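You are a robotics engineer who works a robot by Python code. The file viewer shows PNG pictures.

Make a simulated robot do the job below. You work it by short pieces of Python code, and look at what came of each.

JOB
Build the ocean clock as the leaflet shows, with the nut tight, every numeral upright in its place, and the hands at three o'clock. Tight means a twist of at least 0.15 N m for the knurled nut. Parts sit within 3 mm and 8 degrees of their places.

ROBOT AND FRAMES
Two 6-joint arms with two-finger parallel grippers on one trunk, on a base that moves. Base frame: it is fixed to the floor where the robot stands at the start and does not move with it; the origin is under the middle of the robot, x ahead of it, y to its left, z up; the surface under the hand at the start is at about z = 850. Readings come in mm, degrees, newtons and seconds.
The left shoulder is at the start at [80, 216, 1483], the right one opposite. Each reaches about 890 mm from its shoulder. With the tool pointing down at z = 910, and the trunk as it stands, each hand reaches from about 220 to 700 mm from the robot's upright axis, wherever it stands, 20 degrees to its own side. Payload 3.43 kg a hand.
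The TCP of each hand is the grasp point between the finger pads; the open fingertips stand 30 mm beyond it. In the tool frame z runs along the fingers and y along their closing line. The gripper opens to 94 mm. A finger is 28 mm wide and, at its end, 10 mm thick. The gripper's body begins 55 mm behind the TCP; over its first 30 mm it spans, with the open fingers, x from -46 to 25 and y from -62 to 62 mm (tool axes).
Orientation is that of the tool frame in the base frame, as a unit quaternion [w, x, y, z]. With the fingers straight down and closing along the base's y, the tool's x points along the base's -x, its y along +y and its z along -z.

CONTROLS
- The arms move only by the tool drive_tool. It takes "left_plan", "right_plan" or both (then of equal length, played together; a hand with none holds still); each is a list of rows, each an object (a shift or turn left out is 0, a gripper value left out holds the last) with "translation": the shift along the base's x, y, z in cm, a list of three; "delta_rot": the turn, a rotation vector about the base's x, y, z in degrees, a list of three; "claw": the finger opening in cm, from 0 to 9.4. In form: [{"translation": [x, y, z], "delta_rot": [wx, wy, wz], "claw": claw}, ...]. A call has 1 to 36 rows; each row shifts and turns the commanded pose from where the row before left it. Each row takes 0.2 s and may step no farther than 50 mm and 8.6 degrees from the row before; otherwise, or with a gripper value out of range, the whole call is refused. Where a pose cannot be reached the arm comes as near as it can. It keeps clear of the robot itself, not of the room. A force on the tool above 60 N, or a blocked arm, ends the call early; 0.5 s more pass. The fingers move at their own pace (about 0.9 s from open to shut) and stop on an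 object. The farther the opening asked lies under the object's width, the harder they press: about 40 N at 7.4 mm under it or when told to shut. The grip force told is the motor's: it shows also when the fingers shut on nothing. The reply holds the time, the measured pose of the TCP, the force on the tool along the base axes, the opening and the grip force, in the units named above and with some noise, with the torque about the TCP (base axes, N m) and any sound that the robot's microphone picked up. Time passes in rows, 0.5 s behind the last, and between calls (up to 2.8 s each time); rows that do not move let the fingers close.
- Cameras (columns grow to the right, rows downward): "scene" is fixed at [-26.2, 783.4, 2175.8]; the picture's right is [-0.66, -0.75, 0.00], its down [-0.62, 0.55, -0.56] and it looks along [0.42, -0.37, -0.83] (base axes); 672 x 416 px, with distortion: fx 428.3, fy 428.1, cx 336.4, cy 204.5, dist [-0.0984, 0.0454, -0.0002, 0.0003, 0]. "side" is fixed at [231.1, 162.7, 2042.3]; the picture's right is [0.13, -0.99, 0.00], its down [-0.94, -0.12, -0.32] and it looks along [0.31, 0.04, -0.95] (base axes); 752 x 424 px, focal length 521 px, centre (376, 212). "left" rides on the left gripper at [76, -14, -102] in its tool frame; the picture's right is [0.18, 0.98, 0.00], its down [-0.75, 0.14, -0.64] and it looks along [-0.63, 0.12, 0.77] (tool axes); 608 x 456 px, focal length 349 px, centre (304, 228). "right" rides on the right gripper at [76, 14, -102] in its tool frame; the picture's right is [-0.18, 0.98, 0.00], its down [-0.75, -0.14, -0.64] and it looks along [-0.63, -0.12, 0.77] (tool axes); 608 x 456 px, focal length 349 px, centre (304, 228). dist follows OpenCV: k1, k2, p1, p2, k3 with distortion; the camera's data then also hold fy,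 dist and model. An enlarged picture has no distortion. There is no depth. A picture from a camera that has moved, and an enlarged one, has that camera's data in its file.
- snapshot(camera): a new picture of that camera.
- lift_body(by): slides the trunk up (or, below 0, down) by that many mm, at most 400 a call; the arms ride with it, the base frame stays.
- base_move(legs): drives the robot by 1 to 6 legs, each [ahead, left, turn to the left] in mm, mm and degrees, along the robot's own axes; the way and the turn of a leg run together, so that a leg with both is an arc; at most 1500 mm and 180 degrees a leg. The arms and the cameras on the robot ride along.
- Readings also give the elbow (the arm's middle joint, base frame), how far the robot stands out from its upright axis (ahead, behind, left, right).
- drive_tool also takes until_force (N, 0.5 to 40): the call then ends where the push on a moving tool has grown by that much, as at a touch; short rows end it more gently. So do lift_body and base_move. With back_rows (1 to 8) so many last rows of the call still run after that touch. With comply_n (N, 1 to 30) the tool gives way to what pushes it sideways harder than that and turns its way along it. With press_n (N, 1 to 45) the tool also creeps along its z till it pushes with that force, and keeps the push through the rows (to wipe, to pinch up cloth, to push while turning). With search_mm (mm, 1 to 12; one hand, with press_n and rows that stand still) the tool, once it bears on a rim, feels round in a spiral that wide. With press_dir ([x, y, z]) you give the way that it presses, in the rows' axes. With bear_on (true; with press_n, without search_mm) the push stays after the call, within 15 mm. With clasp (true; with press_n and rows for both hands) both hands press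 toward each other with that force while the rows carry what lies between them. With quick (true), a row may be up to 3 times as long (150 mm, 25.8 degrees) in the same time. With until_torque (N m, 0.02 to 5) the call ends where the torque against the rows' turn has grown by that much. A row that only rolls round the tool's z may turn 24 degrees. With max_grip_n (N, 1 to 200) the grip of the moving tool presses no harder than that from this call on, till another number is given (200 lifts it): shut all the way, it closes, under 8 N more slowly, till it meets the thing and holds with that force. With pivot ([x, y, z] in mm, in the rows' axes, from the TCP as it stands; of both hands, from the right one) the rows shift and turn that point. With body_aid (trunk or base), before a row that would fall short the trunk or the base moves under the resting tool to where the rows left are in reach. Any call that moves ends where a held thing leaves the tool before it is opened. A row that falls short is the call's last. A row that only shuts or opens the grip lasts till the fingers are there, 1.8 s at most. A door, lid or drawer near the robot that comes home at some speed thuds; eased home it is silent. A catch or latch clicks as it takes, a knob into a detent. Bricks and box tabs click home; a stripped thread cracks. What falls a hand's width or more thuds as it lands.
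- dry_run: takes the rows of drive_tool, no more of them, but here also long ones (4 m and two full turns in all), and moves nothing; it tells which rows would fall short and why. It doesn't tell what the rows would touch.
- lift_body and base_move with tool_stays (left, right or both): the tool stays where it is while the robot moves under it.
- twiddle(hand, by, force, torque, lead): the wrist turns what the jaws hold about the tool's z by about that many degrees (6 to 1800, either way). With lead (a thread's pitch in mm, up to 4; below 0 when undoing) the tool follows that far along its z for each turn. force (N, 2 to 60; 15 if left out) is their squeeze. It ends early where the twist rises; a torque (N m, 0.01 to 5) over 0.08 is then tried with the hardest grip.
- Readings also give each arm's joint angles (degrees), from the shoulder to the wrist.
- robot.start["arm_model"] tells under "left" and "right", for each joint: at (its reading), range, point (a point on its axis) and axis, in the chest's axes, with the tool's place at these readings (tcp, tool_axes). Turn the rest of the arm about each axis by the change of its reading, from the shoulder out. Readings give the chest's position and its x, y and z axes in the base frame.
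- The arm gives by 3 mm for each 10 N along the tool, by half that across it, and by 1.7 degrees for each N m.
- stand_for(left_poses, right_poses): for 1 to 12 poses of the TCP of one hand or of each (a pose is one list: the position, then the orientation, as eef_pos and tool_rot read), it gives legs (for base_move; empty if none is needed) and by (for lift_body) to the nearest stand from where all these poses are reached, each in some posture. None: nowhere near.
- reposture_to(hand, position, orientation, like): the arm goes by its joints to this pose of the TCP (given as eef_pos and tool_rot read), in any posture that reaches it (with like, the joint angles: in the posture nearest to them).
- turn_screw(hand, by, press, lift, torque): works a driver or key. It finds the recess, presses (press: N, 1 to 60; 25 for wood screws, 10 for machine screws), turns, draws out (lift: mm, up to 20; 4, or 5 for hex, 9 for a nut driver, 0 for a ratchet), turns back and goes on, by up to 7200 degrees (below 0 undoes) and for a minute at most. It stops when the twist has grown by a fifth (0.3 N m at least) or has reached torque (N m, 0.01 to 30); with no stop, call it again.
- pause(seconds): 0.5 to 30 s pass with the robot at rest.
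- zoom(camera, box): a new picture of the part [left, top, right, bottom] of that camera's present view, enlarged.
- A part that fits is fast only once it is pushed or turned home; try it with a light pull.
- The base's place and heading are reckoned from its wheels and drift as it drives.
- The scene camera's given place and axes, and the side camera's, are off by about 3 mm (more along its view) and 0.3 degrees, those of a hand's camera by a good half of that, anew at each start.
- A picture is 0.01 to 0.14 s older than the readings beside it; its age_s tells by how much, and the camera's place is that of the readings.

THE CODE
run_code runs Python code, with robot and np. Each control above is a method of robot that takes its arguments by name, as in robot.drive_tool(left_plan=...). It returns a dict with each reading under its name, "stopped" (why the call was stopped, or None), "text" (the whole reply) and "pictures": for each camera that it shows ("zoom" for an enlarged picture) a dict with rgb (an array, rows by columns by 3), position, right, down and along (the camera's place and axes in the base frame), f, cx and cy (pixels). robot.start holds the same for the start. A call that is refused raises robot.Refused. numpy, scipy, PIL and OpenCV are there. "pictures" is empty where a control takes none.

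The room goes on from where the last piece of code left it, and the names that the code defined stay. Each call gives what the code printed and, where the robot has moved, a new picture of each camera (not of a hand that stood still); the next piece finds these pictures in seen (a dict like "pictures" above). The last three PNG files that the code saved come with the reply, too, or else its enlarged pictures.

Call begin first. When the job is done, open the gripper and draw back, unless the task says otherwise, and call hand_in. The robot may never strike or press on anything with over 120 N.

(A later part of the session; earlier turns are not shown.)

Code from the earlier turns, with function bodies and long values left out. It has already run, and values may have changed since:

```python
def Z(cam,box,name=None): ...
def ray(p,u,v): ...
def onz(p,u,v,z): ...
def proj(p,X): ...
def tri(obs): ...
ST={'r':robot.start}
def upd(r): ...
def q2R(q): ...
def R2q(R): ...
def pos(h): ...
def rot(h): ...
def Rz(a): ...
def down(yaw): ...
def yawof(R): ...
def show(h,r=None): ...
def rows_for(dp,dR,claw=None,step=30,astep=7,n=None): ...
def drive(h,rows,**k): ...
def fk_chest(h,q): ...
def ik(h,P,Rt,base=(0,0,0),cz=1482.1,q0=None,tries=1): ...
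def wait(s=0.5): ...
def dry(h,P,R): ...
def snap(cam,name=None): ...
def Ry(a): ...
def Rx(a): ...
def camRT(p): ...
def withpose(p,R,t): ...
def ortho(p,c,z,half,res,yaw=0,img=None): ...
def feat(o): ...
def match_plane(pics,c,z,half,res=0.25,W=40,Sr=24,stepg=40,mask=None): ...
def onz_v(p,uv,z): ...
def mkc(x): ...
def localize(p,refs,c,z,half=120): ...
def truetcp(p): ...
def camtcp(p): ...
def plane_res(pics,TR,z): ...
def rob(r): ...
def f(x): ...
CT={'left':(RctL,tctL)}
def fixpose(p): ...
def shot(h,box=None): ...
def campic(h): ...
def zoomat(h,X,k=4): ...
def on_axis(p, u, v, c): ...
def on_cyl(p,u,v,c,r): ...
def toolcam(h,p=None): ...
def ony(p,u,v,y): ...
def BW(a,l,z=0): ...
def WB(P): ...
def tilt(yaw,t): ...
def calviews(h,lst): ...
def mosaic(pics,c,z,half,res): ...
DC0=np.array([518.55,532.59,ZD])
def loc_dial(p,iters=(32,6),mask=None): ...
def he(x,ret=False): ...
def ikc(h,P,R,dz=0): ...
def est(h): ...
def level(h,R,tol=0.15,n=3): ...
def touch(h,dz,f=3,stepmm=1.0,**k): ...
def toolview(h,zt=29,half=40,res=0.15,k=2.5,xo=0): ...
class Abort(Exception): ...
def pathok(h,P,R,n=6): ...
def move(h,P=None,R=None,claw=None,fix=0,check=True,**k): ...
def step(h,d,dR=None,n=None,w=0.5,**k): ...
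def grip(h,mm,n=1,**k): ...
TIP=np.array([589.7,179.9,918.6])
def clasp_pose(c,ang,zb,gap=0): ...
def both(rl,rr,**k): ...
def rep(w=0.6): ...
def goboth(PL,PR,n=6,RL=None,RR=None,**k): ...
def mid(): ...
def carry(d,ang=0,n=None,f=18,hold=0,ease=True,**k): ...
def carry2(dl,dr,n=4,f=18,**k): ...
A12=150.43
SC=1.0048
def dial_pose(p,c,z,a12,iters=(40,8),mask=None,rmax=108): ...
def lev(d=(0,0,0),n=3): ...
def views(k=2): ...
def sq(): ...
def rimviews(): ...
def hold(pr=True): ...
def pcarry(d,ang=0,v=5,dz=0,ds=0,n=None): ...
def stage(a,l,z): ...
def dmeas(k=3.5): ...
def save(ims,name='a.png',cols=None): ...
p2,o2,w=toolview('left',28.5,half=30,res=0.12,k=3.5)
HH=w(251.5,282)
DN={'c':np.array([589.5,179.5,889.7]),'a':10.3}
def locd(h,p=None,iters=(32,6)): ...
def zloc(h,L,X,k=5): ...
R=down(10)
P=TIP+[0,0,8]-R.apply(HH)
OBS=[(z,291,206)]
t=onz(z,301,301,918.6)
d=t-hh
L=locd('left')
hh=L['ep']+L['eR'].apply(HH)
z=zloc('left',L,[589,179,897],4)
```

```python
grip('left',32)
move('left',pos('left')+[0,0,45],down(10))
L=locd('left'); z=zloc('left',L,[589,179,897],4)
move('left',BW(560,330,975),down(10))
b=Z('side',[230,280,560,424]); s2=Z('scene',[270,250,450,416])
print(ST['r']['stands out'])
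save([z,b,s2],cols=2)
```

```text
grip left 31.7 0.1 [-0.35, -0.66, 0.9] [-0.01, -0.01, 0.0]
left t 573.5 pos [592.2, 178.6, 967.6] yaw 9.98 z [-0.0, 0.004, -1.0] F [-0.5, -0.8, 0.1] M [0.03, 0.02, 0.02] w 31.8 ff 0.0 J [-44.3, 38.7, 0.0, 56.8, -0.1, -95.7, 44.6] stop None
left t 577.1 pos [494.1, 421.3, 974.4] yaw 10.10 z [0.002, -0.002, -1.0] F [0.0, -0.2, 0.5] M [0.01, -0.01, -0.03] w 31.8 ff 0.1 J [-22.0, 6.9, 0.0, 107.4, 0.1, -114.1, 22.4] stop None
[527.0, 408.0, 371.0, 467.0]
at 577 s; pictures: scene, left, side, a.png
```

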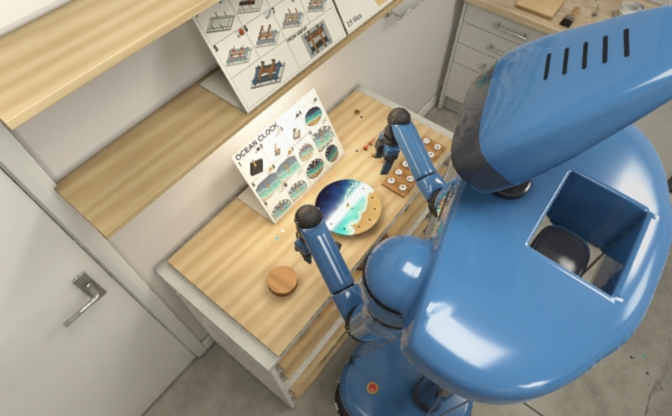

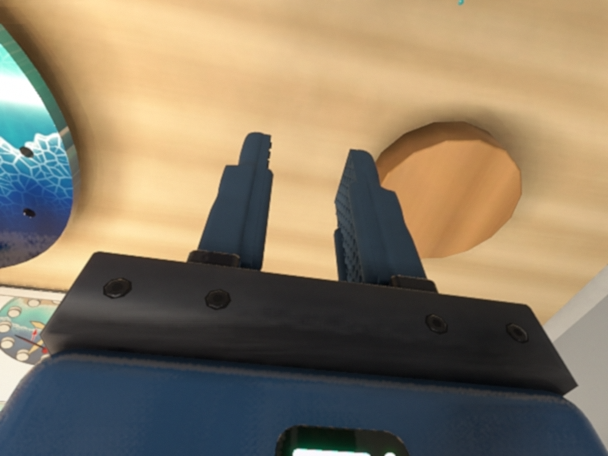

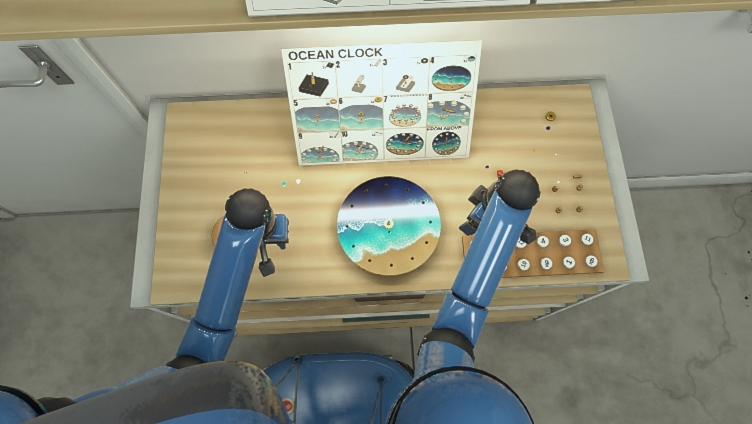

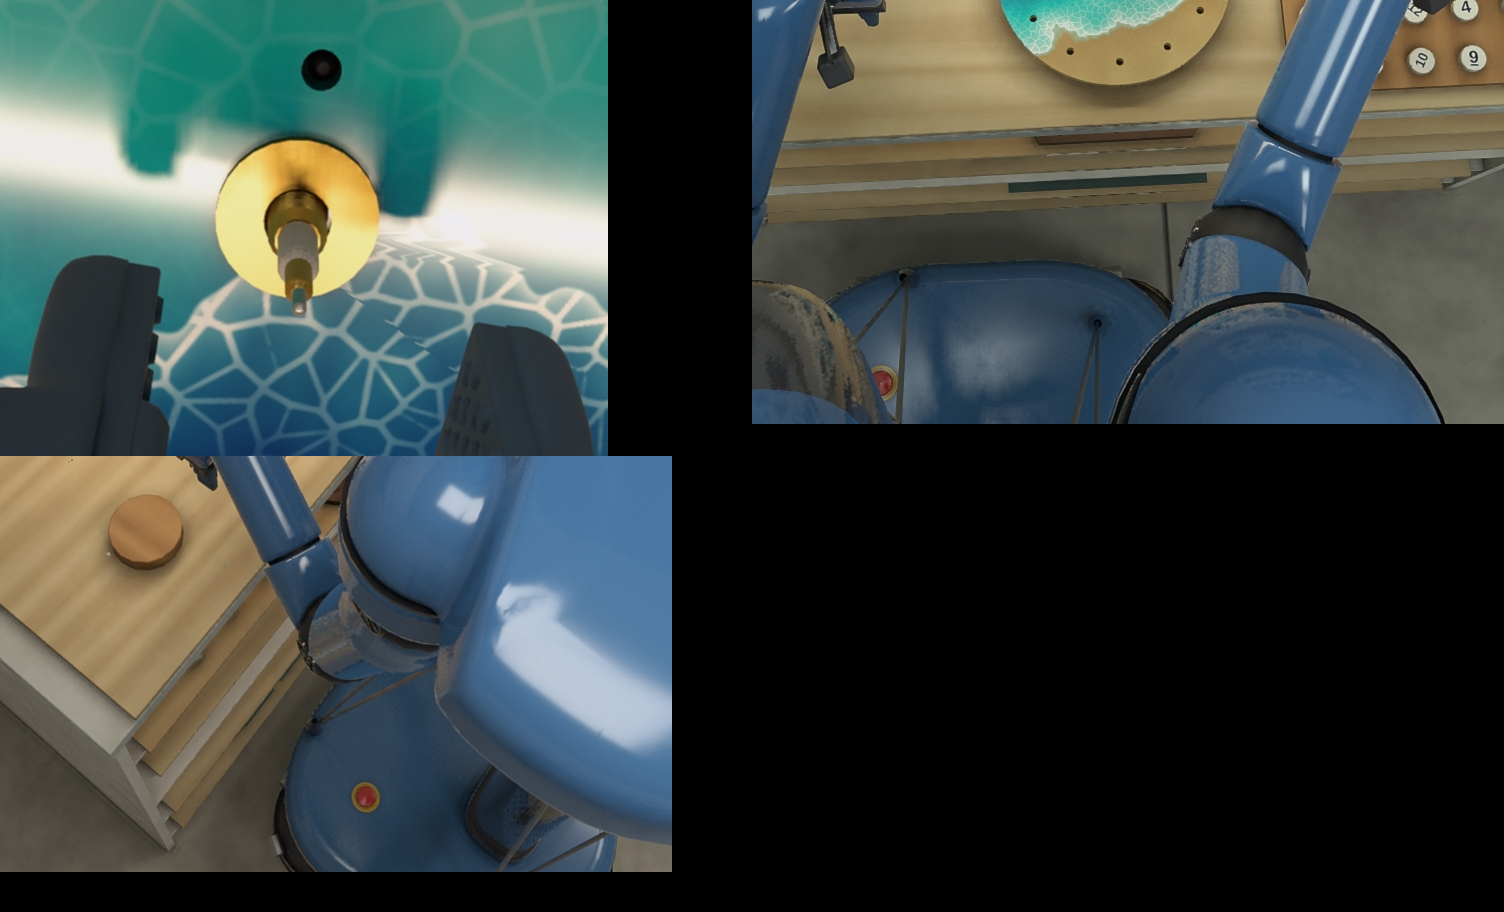

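```python
move('left',BW(560,520,1040),tilt(10,35))
move('right',BW(620,-80,1040),tilt(10,35),claw=40)
r=upd(robot.base_move(legs=[[-50,0,0],[0,-240,0],[40,0,0]])); print(r['stopped'],r['robot x, y, heading'],WB(np.r_[r['robot x, y, heading'][:2],0]))
r=upd(robot.lift_body(by=-65)); print(r['chest position']); show('left');show('right')
ps=zoomat('side',[932,-190,866],6)
NUT=onz(ps,376,212,868); print(NUT,WB(NUT)); save([ps])
```

```text
left t 580.1 pos [460.9, 611.7, 1040.0] yaw 9.54 z [0.566, 0.097, -0.819] F [-1.6, 0.6, 0.1] M [0.0, 0.0, -0.02] w 31.8 ff 0.1 J [11.3, -13.4, 0.0, 134.5, 6.5, -86.6, -9.8] stop None
right t 583.4 pos [625.4, 27.8, 1041.1] yaw 10.38 z [0.56, 0.104, -0.822] F [0.0, 0.1, -0.9] M [0.0, 0.02, -0.08] w 40.1 ff 0.1 J [22.4, -0.1, 0.0, 121.5, 12.9, -88.8, -19.3] stop None
None [105.9, 41.3, 9.6] [111.46  22.28   0.  ]
[105.9, 43.0, 1372.7]
left t 588.5 pos [490.9, 374.3, 976.5] yaw 9.65 z [0.566, 0.097, -0.819] F [0.1, -0.2, -0.4] M [0.0, -0.03, 0.02] w 31.8 ff 0.1 J [11.4, -13.4, 0.0, 134.5, 6.5, -86.7, -9.8] stop None
right t 588.5 pos [654.5, -210.0, 976.4] yaw 10.23 z [0.56, 0.102, -0.822] F [1.2, 0.2, 0.1] M [0.0, -0.01, 0.04] w 40.1 ff 0.1 J [22.4, -0.1, 0.0, 121.6, 12.9, -88.9, -19.3] stop None
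[ 930.67 -189.39  868.  ] [ 883.65 -348.12  868.  ]
at 588 s; pictures: scene, right, left, side, a.png
```

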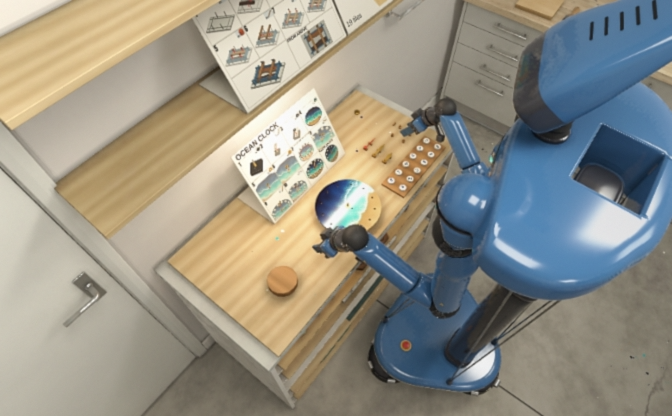

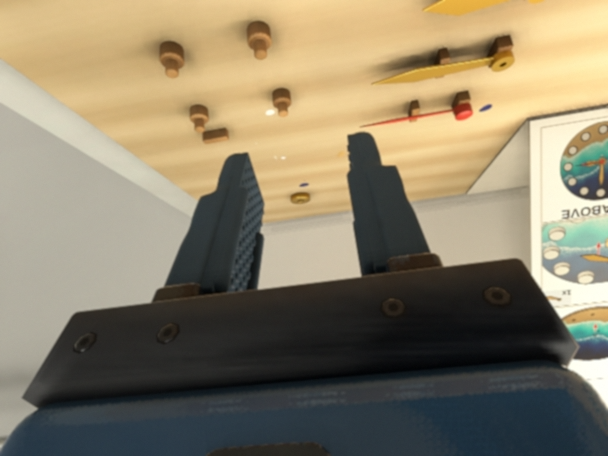

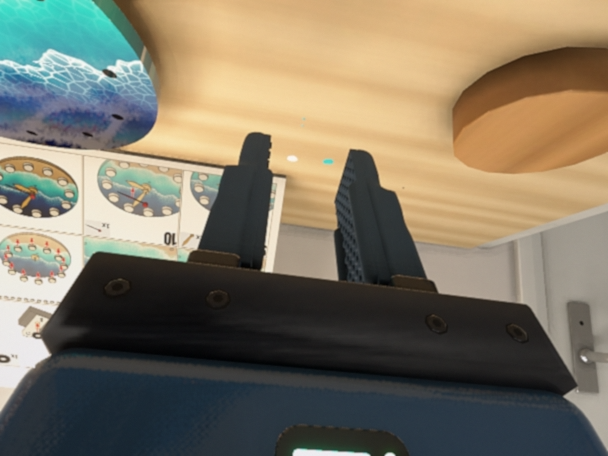

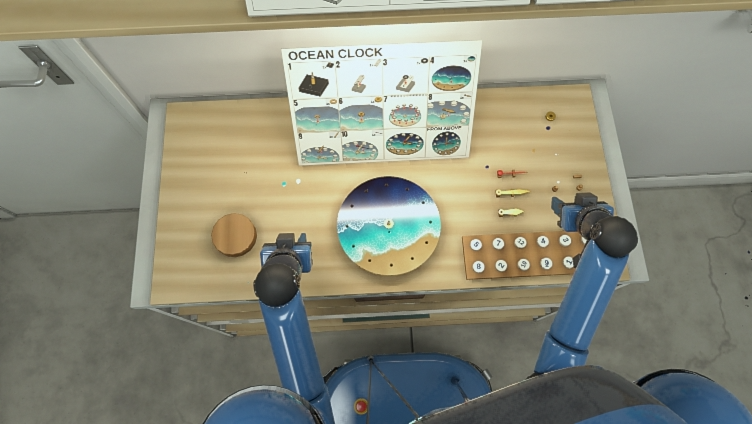

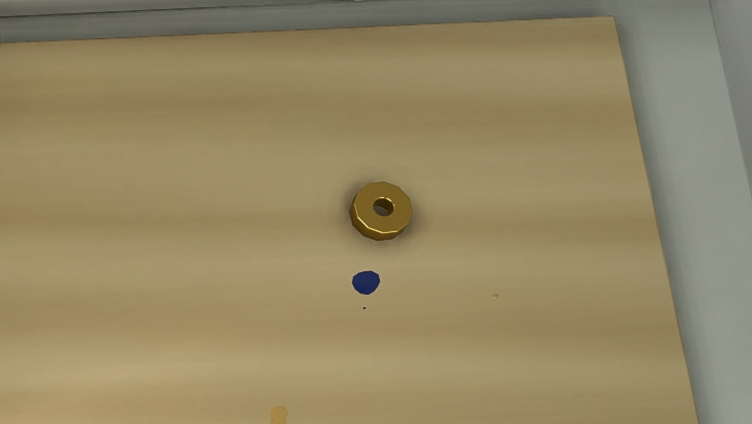

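```python
NUT=onz(ps,383,206,869); Rn=tilt(-2,30)
def nutpose(N,zc):  # low corner of the fingertips 3 mm short of the nut's centre, at height zc
    return np.r_[N[:2],zc]-Rz(-2).apply([3,0,0])-Rn.apply([12.5,0,30])
print(ikc('right',nutpose(NUT,863),Rn),ikc('right',nutpose(NUT,890),Rn))
move('right',[800,-190,965],Rn)
move('right',nutpose(NUT,885),Rn)
p=zoomat('right',NUT,4); o,w=ortho(p,NUT,869,25,0.1,yaw=-2); save([p,o])
```

```text
(np.float64(0.0), array([ 12.,  49.,   0.,  31.,   1., -50.,  -1.])) (np.float64(0.0), array([ 12.,  47.,   0.,  41.,   1., -57.,  -1.]))
right t 590.9 pos [799.3, -188.1, 965.7] yaw -2.22 z [0.502, -0.018, -0.865] F [-0.2, 0.5, -0.4] M [0.0, 0.0, 0.03] w 40.1 ff 0.0 J [13.0, 22.2, 0.0, 91.1, 0.6, -83.0, -1.0] stop None
right t 593.4 pos [926.4, -192.2, 915.4] yaw -1.78 z [0.5, -0.015, -0.866] F [-0.6, 0.2, 0.5] M [-0.01, -0.03, -0.01] w 40.1 ff 0.0 J [12.8, 46.7, 0.0, 39.4, 0.9, -56.0, -1.7] stop None
at 593 s; pictures: scene, right, side, a.png
```

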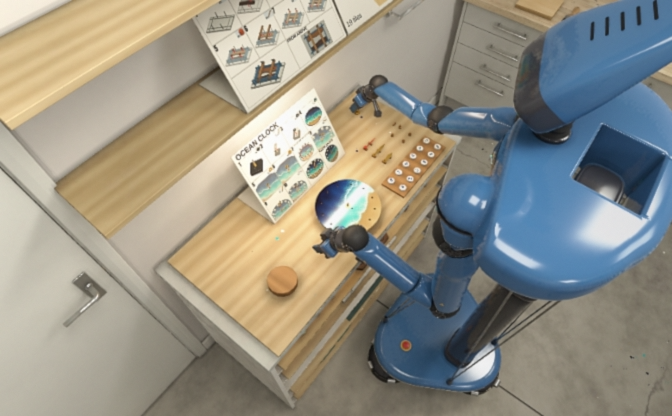

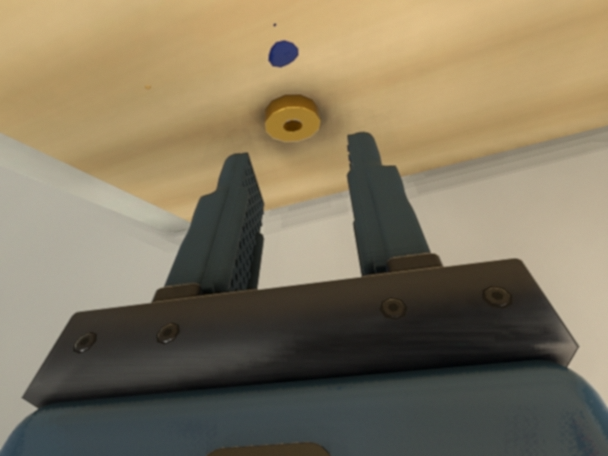

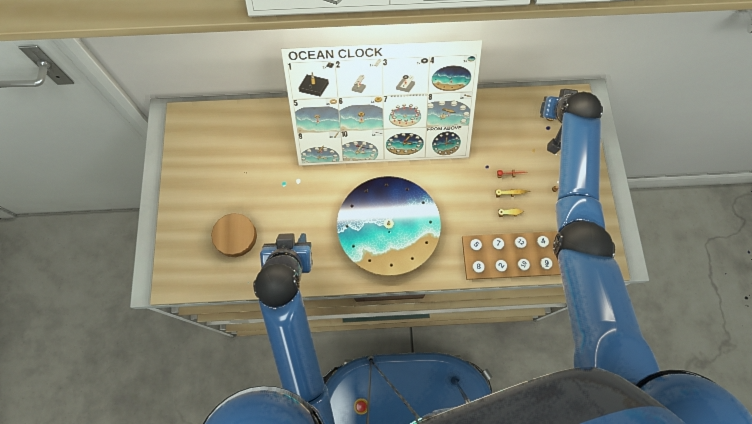

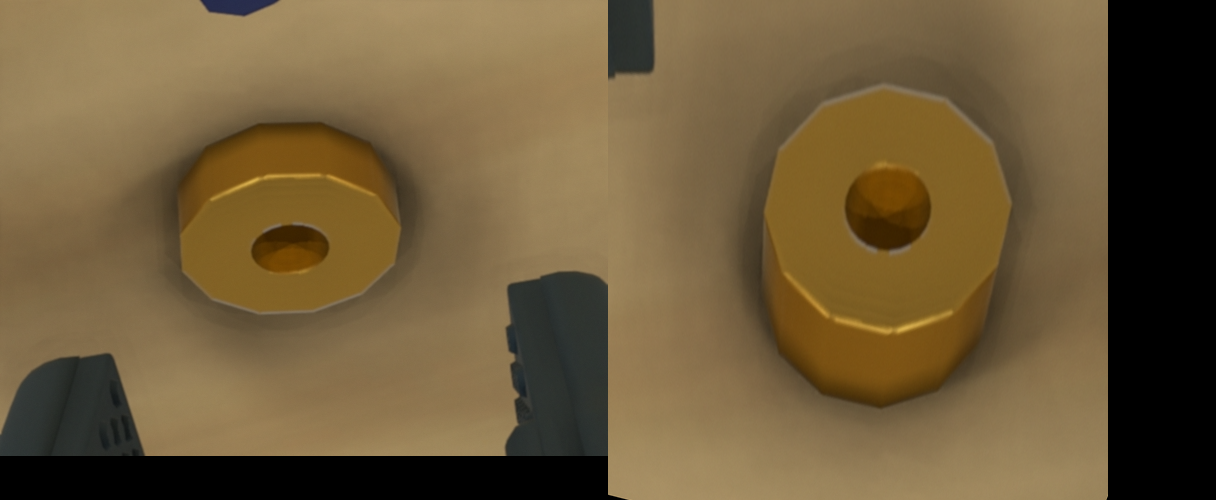

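```python
N=w(280,208); print(N)
e,_=est('right'); step('right',nutpose(N,870)-e,n=4,until_force=3)
touch('right',12,2.5)
a=zoomat('right',N,3)
step('right',[0,0,0.6],n=1)
r=drive('right',[{'claw':0}],max_grip_n=15); grip('right',0,n=3)
step('right',[0,0,8],n=3)
b=zoomat('right',N,3); save([a,b]); show('right')
```

```text
[ 937.42 -195.09  869.  ]
right [930.8, -194.8, 902.0] meanF [0.3, -0.11, -0.41] M [-0.01, -0.02, -0.01] w 40.1
touch: stopped in row 10 (right hand): the force on the tool changed by as much as was asked; the commanded pose now lies on the row's line, as far along as the tool got | pos [931.2, -194.6, 894.0] meanF [-0.05, 0.2, 0.6] M [0.0, -0.03, 0.01]
right [932.5, -193.6, 895.6] meanF [-0.29, -0.37, 0.19] M [-0.01, 0.02, 0.03] w 39.6
grip right 22.6 12.1 [0.09, 0.27, 0.96] [0.01, 0.0, -0.01]
right [932.9, -194.8, 904.1] meanF [-0.21, -0.22, -0.53] M [-0.01, 0.01, -0.03] w 22.6
right t 605.5 pos [932.9, -194.8, 904.1] yaw -1.78 z [0.5, -0.015, -0.866] F [-1.3, 0.5, -0.1] M [-0.01, 0.01, -0.03] w 22.6 ff 12.3 J [12.9, 50.6, 0.0, 29.8, 0.9, -50.4, -1.8] stop None
at 605 s; pictures: scene, right, side, a.png
```

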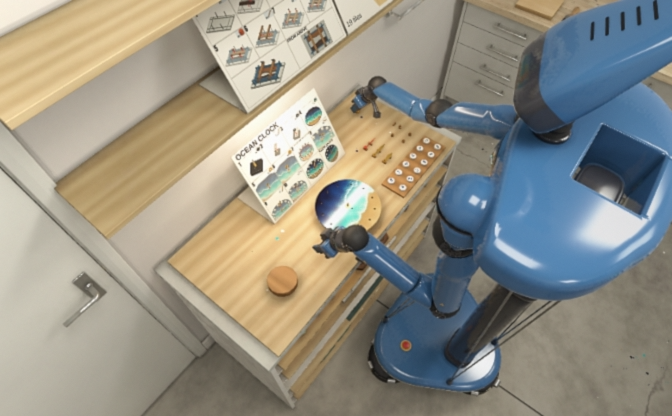

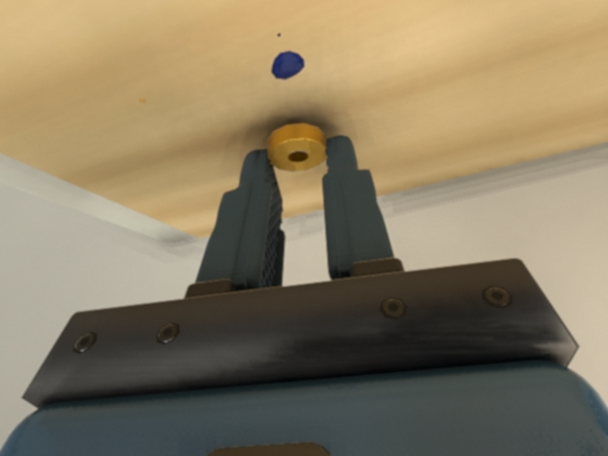

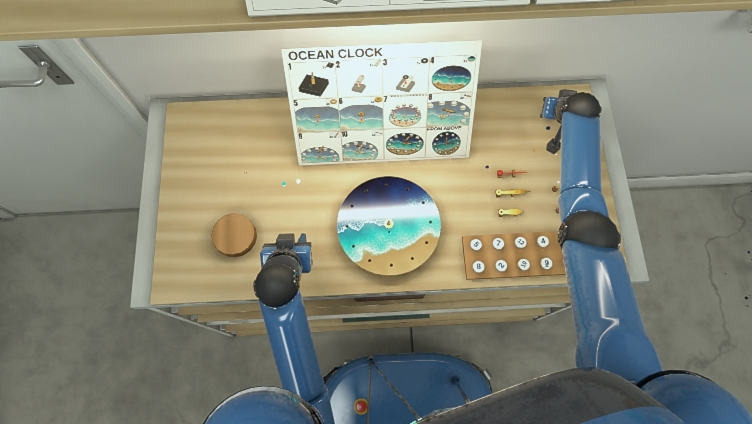

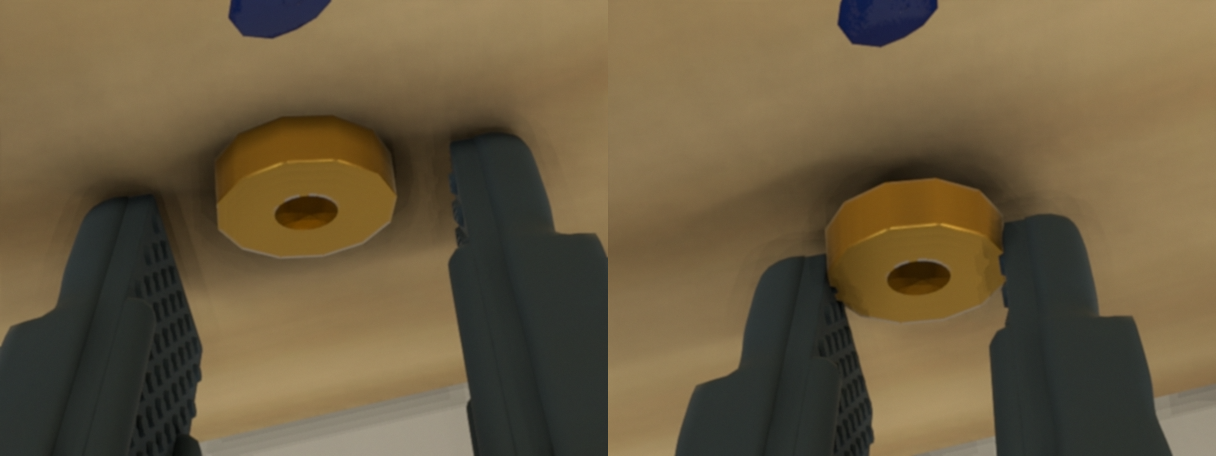

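```python
N2=BW(786,-320,869); print(ikc('right',np.r_[N2[:2],892],down(0)),ikc('right',np.r_[N2[:2],940],down(0)))
move('right',nutpose(N2,870),Rn,step=12)
touch('right',12,2)
grip('right',40)
move('right',pos('right')+[0,0,30],Rn,verbose=False)
move('right',np.r_[N2[:2],925],down(0))
p=zoomat('right',N2,4); o,w=ortho(p,N2,869,25,0.1,yaw=0); save([p,o])
```

```text
(np.float64(0.0), array([ 12.,  49.,   0.,  36.,  -0., -85.,  -2.])) (np.float64(0.0), array([ 12.,  47.,   0.,  48.,  -0., -95.,  -2.]))
right t 608.6 pos [819.4, -178.0, 902.5] yaw -2.06 z [0.502, -0.02, -0.865] F [-0.3, 0.1, -0.6] M [-0.05, -0.04, 0.03] w 22.6 ff 11.7 J [11.6, 23.6, 0.0, 77.3, -0.2, -70.8, 0.1] stop None
touch: stopped in row 9 (right hand): the force on the tool changed by as much as was asked; the commanded pose now lies on the row's line, as far along as the tool got | pos [820.1, -178.4, 895.9] meanF [-0.35, -0.11, 0.98] M [-0.01, 0.01, 0.0]
grip right 40.4 0.1 [0.07, -0.06, 0.25] [-0.02, -0.01, 0.01]
right t 617.5 pos [830.1, -179.3, 926.8] yaw 0.46 z [0.006, 0.002, -1.0] F [0.1, 0.0, 0.3] M [-0.02, 0.05, -0.01] w 40.4 ff 0.1 J [11.8, 47.0, 0.0, 45.9, 0.1, -92.6, -2.5] stop None
at 617 s; pictures: scene, right, side, a.png
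```

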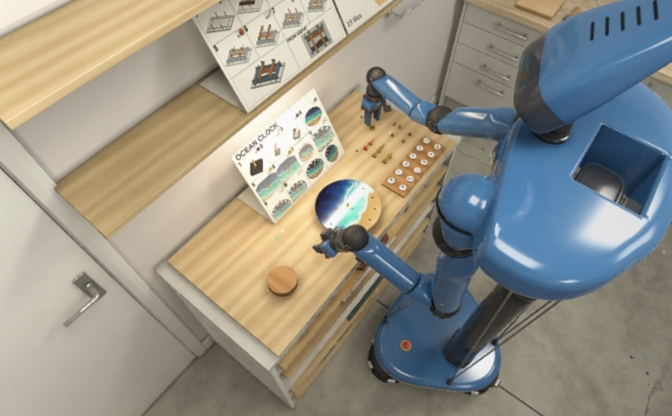

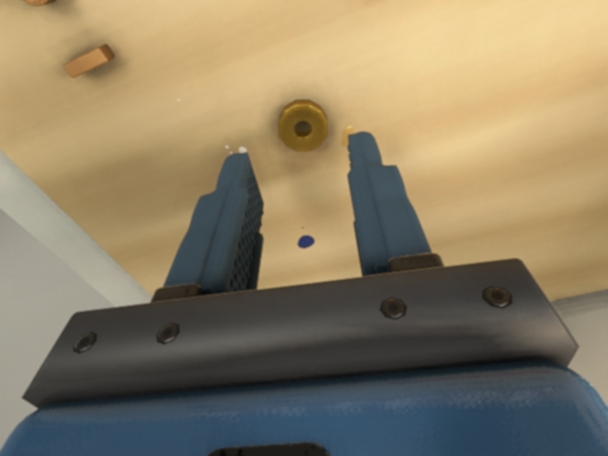

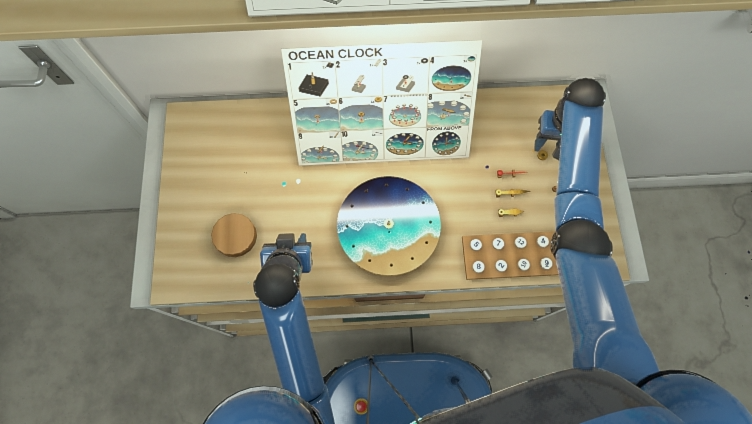

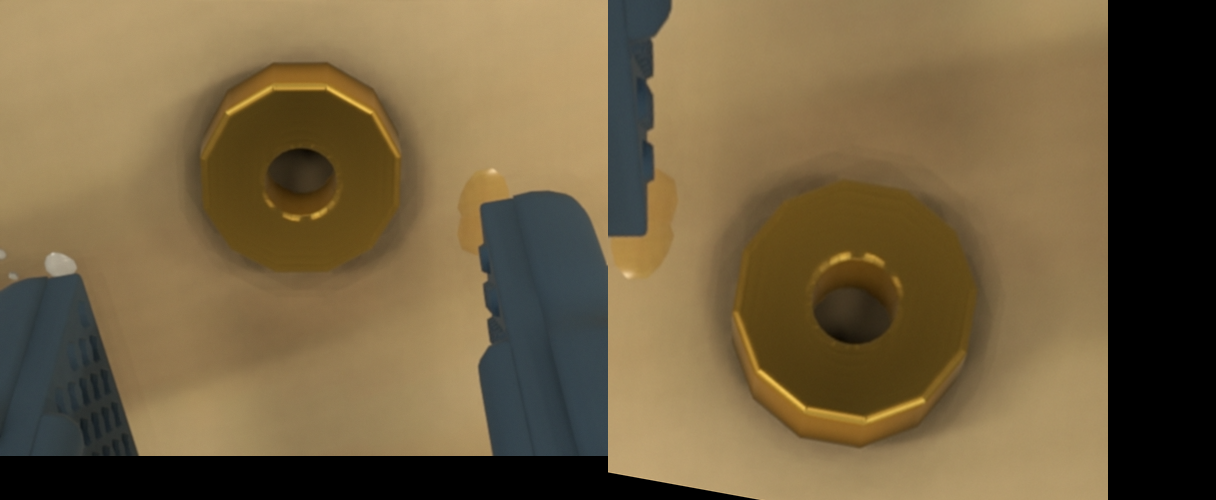

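```python
N=w(247.5,301); print(N)
move('right',np.r_[N[:2],910],down(18.6),claw=34); level('right',down(18.6))
e,_=est('right'); step('right',np.r_[N[:2],899]-e,n=3)
touch('right',12,2.5)
p,o,w=toolview('right',23.5,half=30,res=0.12,k=3.5); save([p,o]); print(p['ep'])
```

```text
[ 824.53 -178.4   869.  ]
right t 619.4 pos [825.0, -178.0, 909.0] yaw 18.30 z [-0.003, -0.005, -1.0] F [0.0, 0.4, 0.3] M [0.01, 0.04, 0.02] w 33.7 ff 0.1 J [11.5, 46.6, 0.0, 43.5, -0.3, -90.2, -20.0] stop None
right [823.3, -178.1, 897.8] meanF [0.0, 0.03, 0.0] M [0.0, 0.01, -0.01] w 33.7
touch: stopped in row 10 (right hand): the force on the tool changed by as much as was asked; the commanded pose now lies on the row's line, as far along as the tool got | pos [822.9, -177.8, 891.3] meanF [-0.65, -0.34, 0.83] M [-0.04, 0.01, -0.01]
[ 823.08 -177.63  891.68]
at 627 s; pictures: scene, right, side, a.png
```

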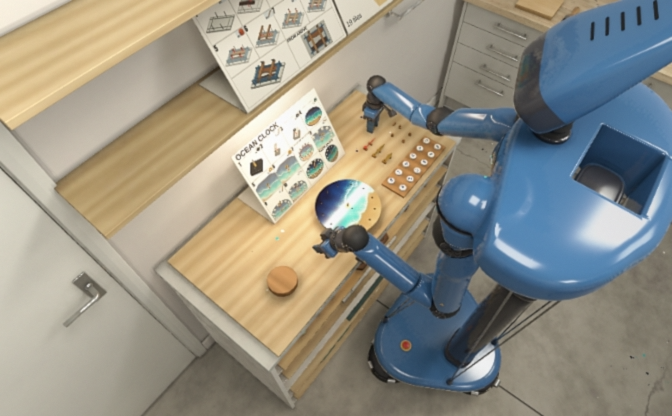

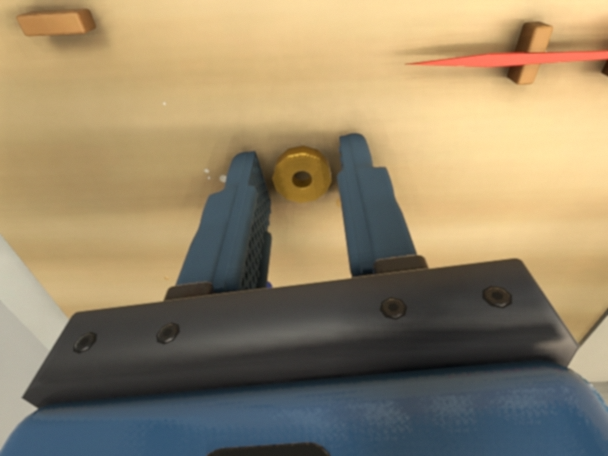

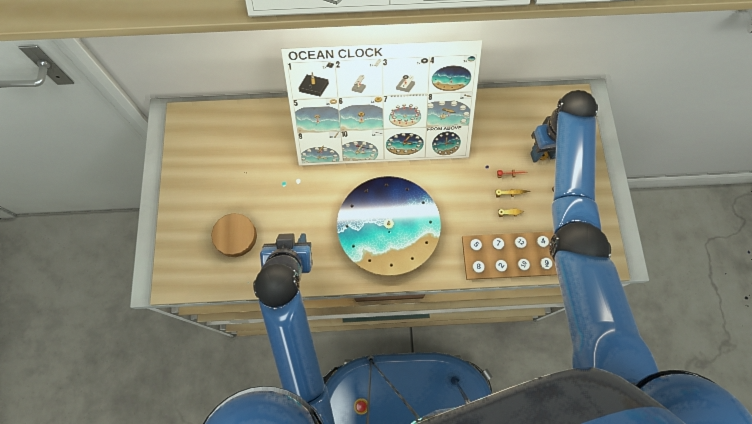

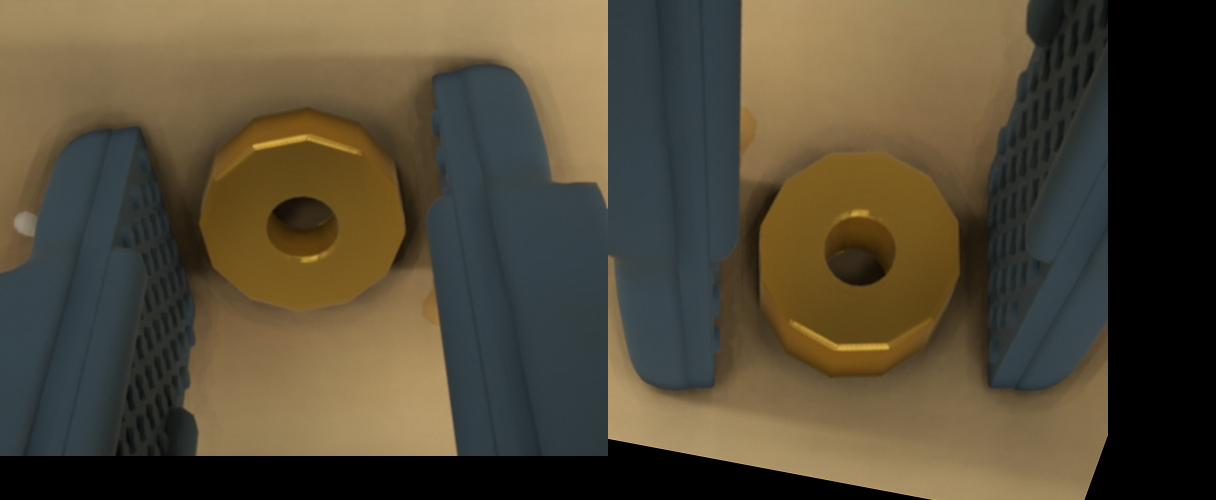

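```python
r=drive('right',[{'claw':0}]*8,max_grip_n=20,press_n=1); show('right'); r=wait(0.5)
step('right',[0,0,25],n=5)
p2,o2,w=toolview('right',23.5,half=30,res=0.12,k=3.5)
r=upd(robot.lift_body(by=52)); print(r['chest position'])
move('right',BW(690,-250,965),down(10),step=20)
R=down(10); P=TIP+[0,0,48]
move('right',P,R,step=20); level('right',R)
L=locd('right'); print(L['n'],L['e'],L['ep']-L['rp'],(L['eR']*L['rR'].inv()).as_rotvec(degrees=True))
p3,o3,w=toolview('right',23.5,half=30,res=0.12,k=3.5); save([p3,o2,o3])
```

```text
right t 629.5 pos [823.0, -177.3, 891.4] yaw 18.64 z [-0.001, -0.004, -1.0] F [0.4, -0.5, 1.2] M [0.0, -0.04, -0.04] w 24.3 ff 17.0 J [11.5, 46.4, 0.0, 40.7, -0.2, -87.2, -20.4] stop None
right [823.9, -177.0, 916.2] meanF [0.28, 0.03, 0.17] M [0.02, 0.04, -0.01] w 24.3
[105.8, 42.2, 1424.3]
right t 635.6 pos [723.3, -127.3, 966.2] yaw 9.87 z [0.006, -0.003, -1.0] F [-0.1, 0.6, 0.1] M [0.01, -0.01, 0.0] w 24.3 ff 17.4 J [6.2, 25.3, 0.0, 82.0, -0.2, -107.0, -6.5] stop None
right t 640.2 pos [589.0, 180.6, 967.1] yaw 9.87 z [0.002, 0.002, -1.0] F [0.5, -1.9, 0.5] M [0.02, 0.01, 0.02] w 24.3 ff 17.4 J [-32.8, 24.8, 0.0, 82.8, 0.0, -107.6, 32.6] stop None
87 0.025590740667951195 [-0.14 -0.38 -1.55] [-0.03  0.05 -0.1 ]
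at 640 s; pictures: scene, right, left, side, a.png
```

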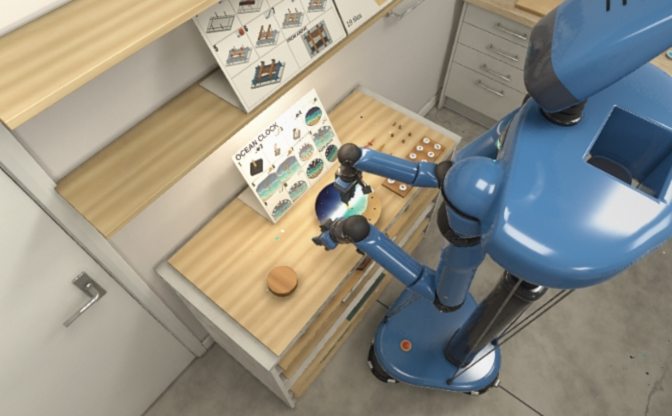

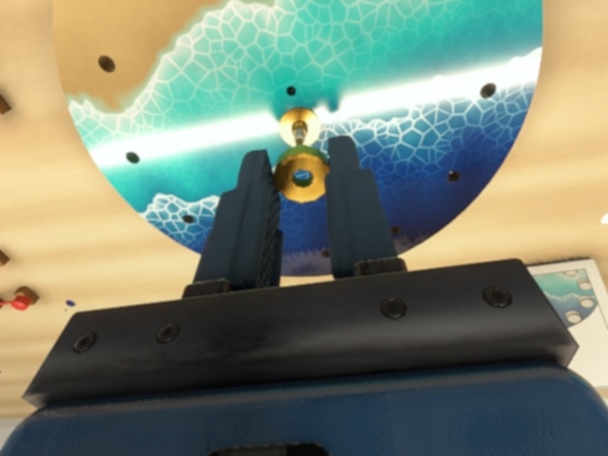

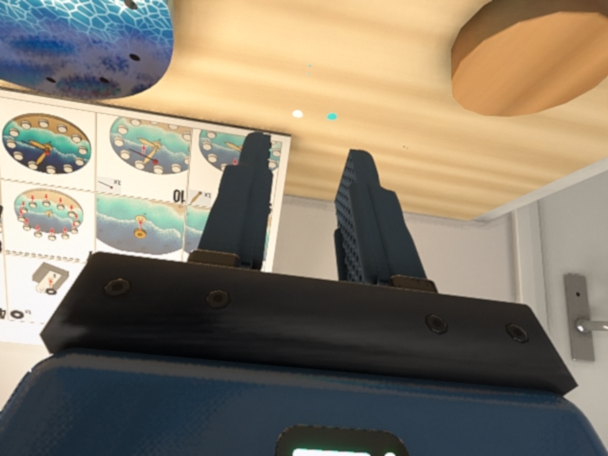

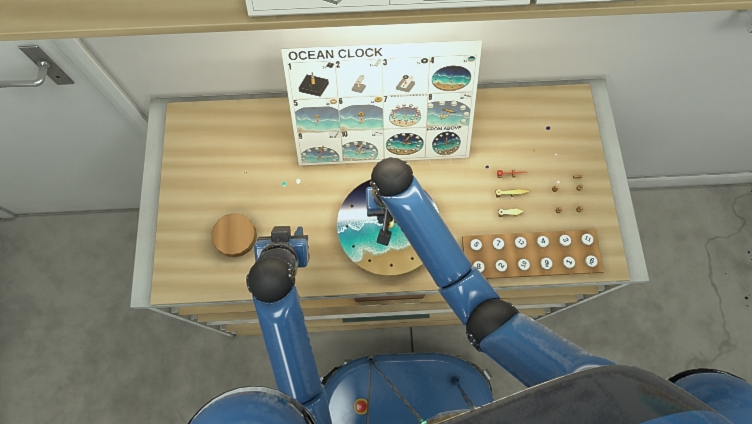

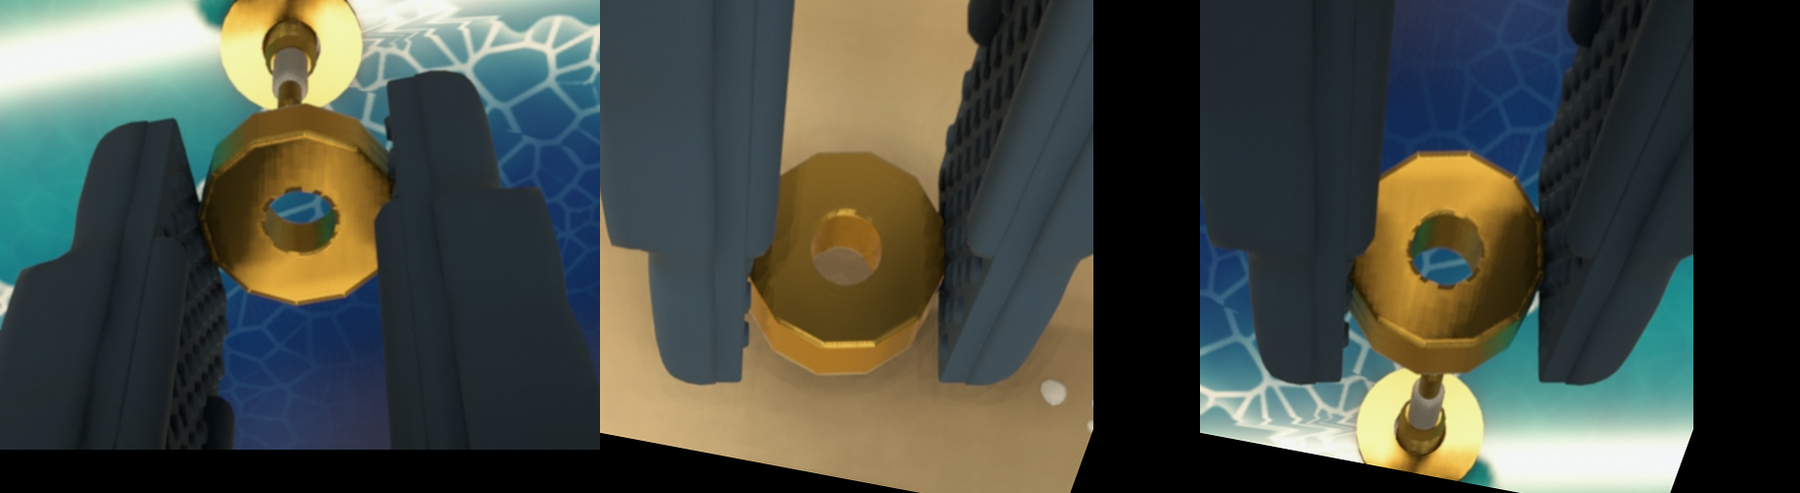

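```python
HH=w(249.5,252); print(HH)
AX=np.array([588.75,178.75])
def servo(h,HH,zt,gain=1,ax=None,L=None,n=None,**k):
    L=L or locd(h); hh=L['ep']+L['eR'].apply(HH); d=np.r_[AX if ax is None else ax,zt]-hh; d[:2]*=gain
    r=step(h,d,n=n,**k); L=locd(h); hh=L['ep']+L['eR'].apply(HH)
    print('  at',hh,'off',(AX if ax is None else ax)-hh[:2],'tilt',np.round(L['eR'].apply([0,0,1])[:2]*57.3,2),'yaw %.2f'%yawof(L['eR']),L['n']); return L,r
L,r=servo('right',HH,929)
L,r=servo('right',HH,910,until_force=1.5,L=L)
z=zloc('right',L,[589,179,910]); save([z])
```

```text
[ 0.24  0.06 23.5 ]
right [589.5, 177.8, 951.8] meanF [-0.2, 0.01, -0.09] M [-0.01, 0.02, 0.0] w 24.3
  at [588.07 178.7  928.18] off [0.68 0.05] tilt [0.03 0.04] yaw 9.86 93
right [589.1, 179.2, 934.4] meanF [0.01, 0.0, -0.57] M [0.03, -0.05, 0.0] w 24.3
  at [589.77 178.53 910.64] off [-1.02  0.22] tilt [0.04 0.05] yaw 9.86 100
at 643 s; pictures: scene, right, side, a.png
```

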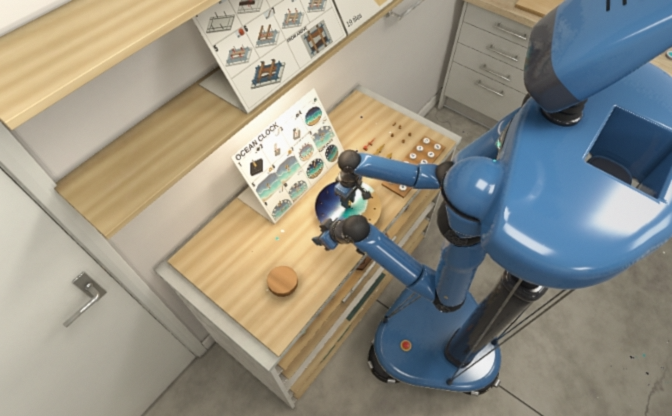

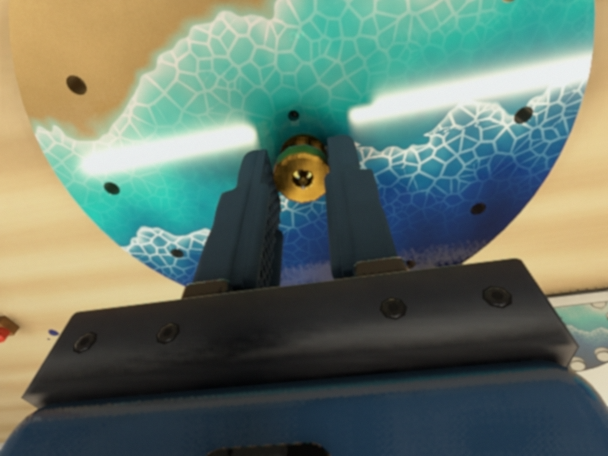

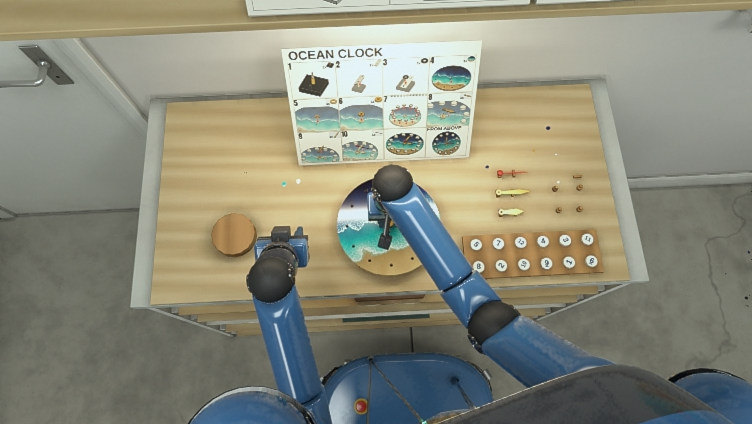

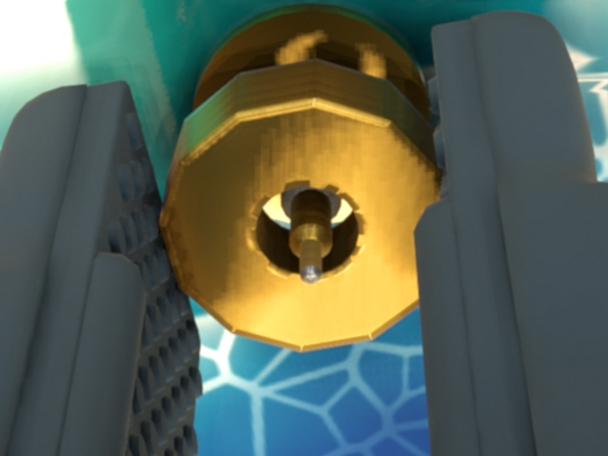

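```python
print(onz(z,310.5,274,918.6),tri(OBS+[(z,310.5,274)]))
L,r=servo('right',HH,908.5,L=L,n=1)
L,r=servo('right',HH,898,gain=0.6,L=L,n=12,until_force=2)
z=zloc('right',L,[589,179,905]); save([z])
```

```text
[588.64 178.86 918.6 ] (array([589.1 , 178.88, 917.97]), [0.08517280164893648, 0.0673741269251048, 0.04504634665227735])
right [588.3, 178.6, 932.4] meanF [0.41, -0.08, -0.06] M [0.01, 0.03, -0.01] w 24.3
  at [588.69 178.74 908.63] off [0.06 0.01] tilt [0.04 0.05] yaw 9.86 101
stopped: stopped in row 9 (right hand): the force on the tool changed by as much as was asked; the commanded pose now lies on the row's line, as far along as the tool got
right [588.4, 179.0, 925.6] meanF [1.86, -0.05, 0.83] M [-0.05, -0.1, -0.02] w 24.3
  at [589.23 178.8  902.58] off [-0.48 -0.05] tilt [ 0.24 -0.01] yaw 9.84 102
at 648 s; pictures: scene, right, side, a.png
```

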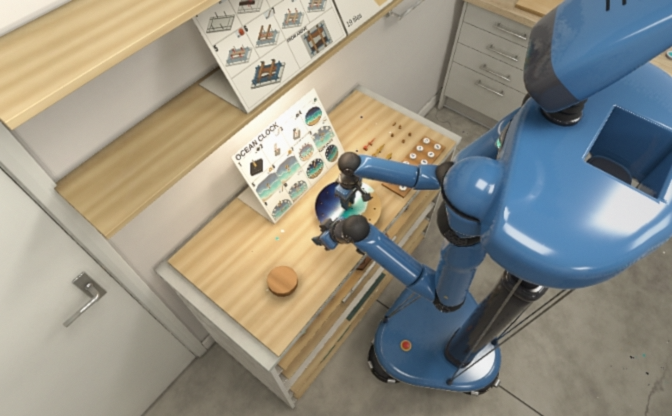

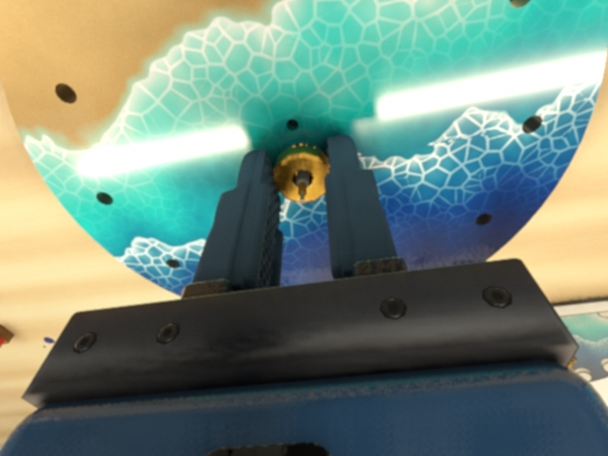

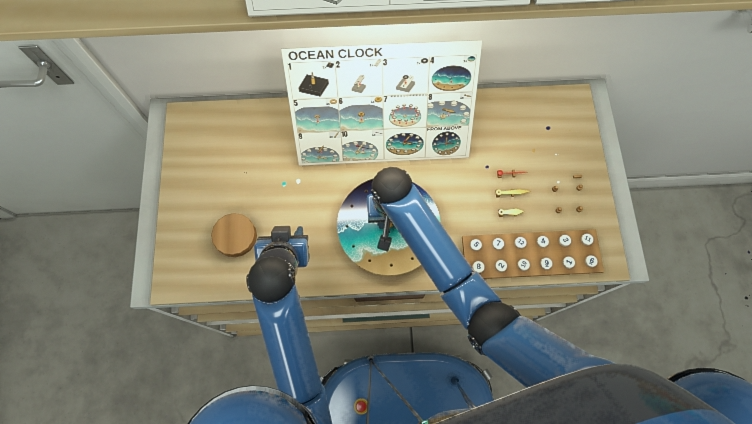

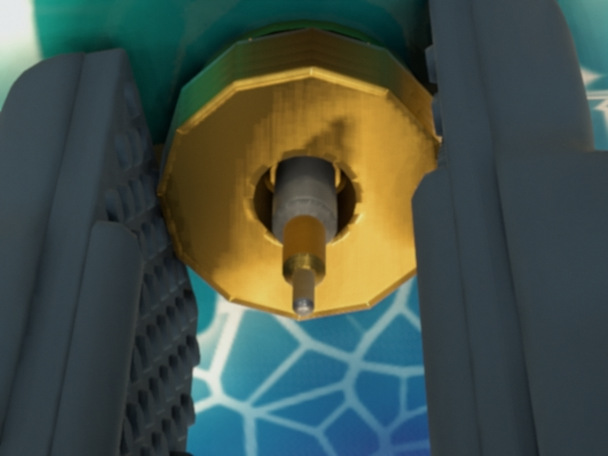

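```python
step('right',[0.5,0,0],n=1)
r=drive('right',[{'delta_rot':[0,0,-6]}]*20,press_n=3,until_torque=0.15); print(r['text'])
r=wait(0.6); print(r['right_mean force'],r['right_moment'])
L=locd('right'); hh=L['ep']+L['eR'].apply(HH); print(hh,yawof(L['eR']),L['n'])
z=zloc('right',L,[589,179,905]); p3,o3,w=toolview('right',23.5,half=30,res=0.12,k=3.5); save([z,o3])
```

```text
right [588.6, 179.0, 925.5] meanF [0.24, 0.12, 0.94] M [-0.07, -0.01, 0.0] w 24.3
time: 653.1
left_eef_pos: [489.7, 374.7, 1028.1]
left_tool_rot: [0.3, -0.08, 0.95, 0.026]
left_force: [0.2, 0.2, 0.1]
left_moment: [0.01, -0.01, 0.0]
left_gripper_width: 31.8
left_finger_force: 0.1
left_joint angles: [11.4, -13.4, 0.0, 134.5, 6.5, -86.6, -9.8]
left_elbow: [99.5, 249.0, 1062.5]
right_eef_pos: [588.2, 178.7, 925.0]
right_tool_rot: [0.001, 0.819, 0.574, 0.001]
right_force: [-0.2, -0.1, 2.9]
right_moment: [-0.06, 0.0, 0.02]
right_gripper_width: 24.3
right_finger_force: 17.1
right_joint angles: [-32.7, 23.7, 0.0, 77.1, 0.0, -100.7, 152.3]
right_elbow: [351.7, -38.8, 1107.1]
right joints allow a turn about the tool's z of: [20.0, -320.0]
trunk travel left (down, up): [-756.0, 84.0]
robot x, y, heading: [105.9, 44.8, 9.4]
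stands out: [575.0, 369.0, 349.0, 361.0]
chest position: [104.7, 41.4, 1424.2]
chest axes: [[0.9858, 0.1681, 0.0003], [-0.1681, 0.9858, 0.0001], [-0.0002, -0.0001, 1.0]]
stops so far: 1
[0.0, -0.61, 3.17] [-0.05, 0.03, 0.05]
[589.47 179.06 901.97] -110.17424922393143 133
at 654 s; pictures: scene, right, side, a.png
```

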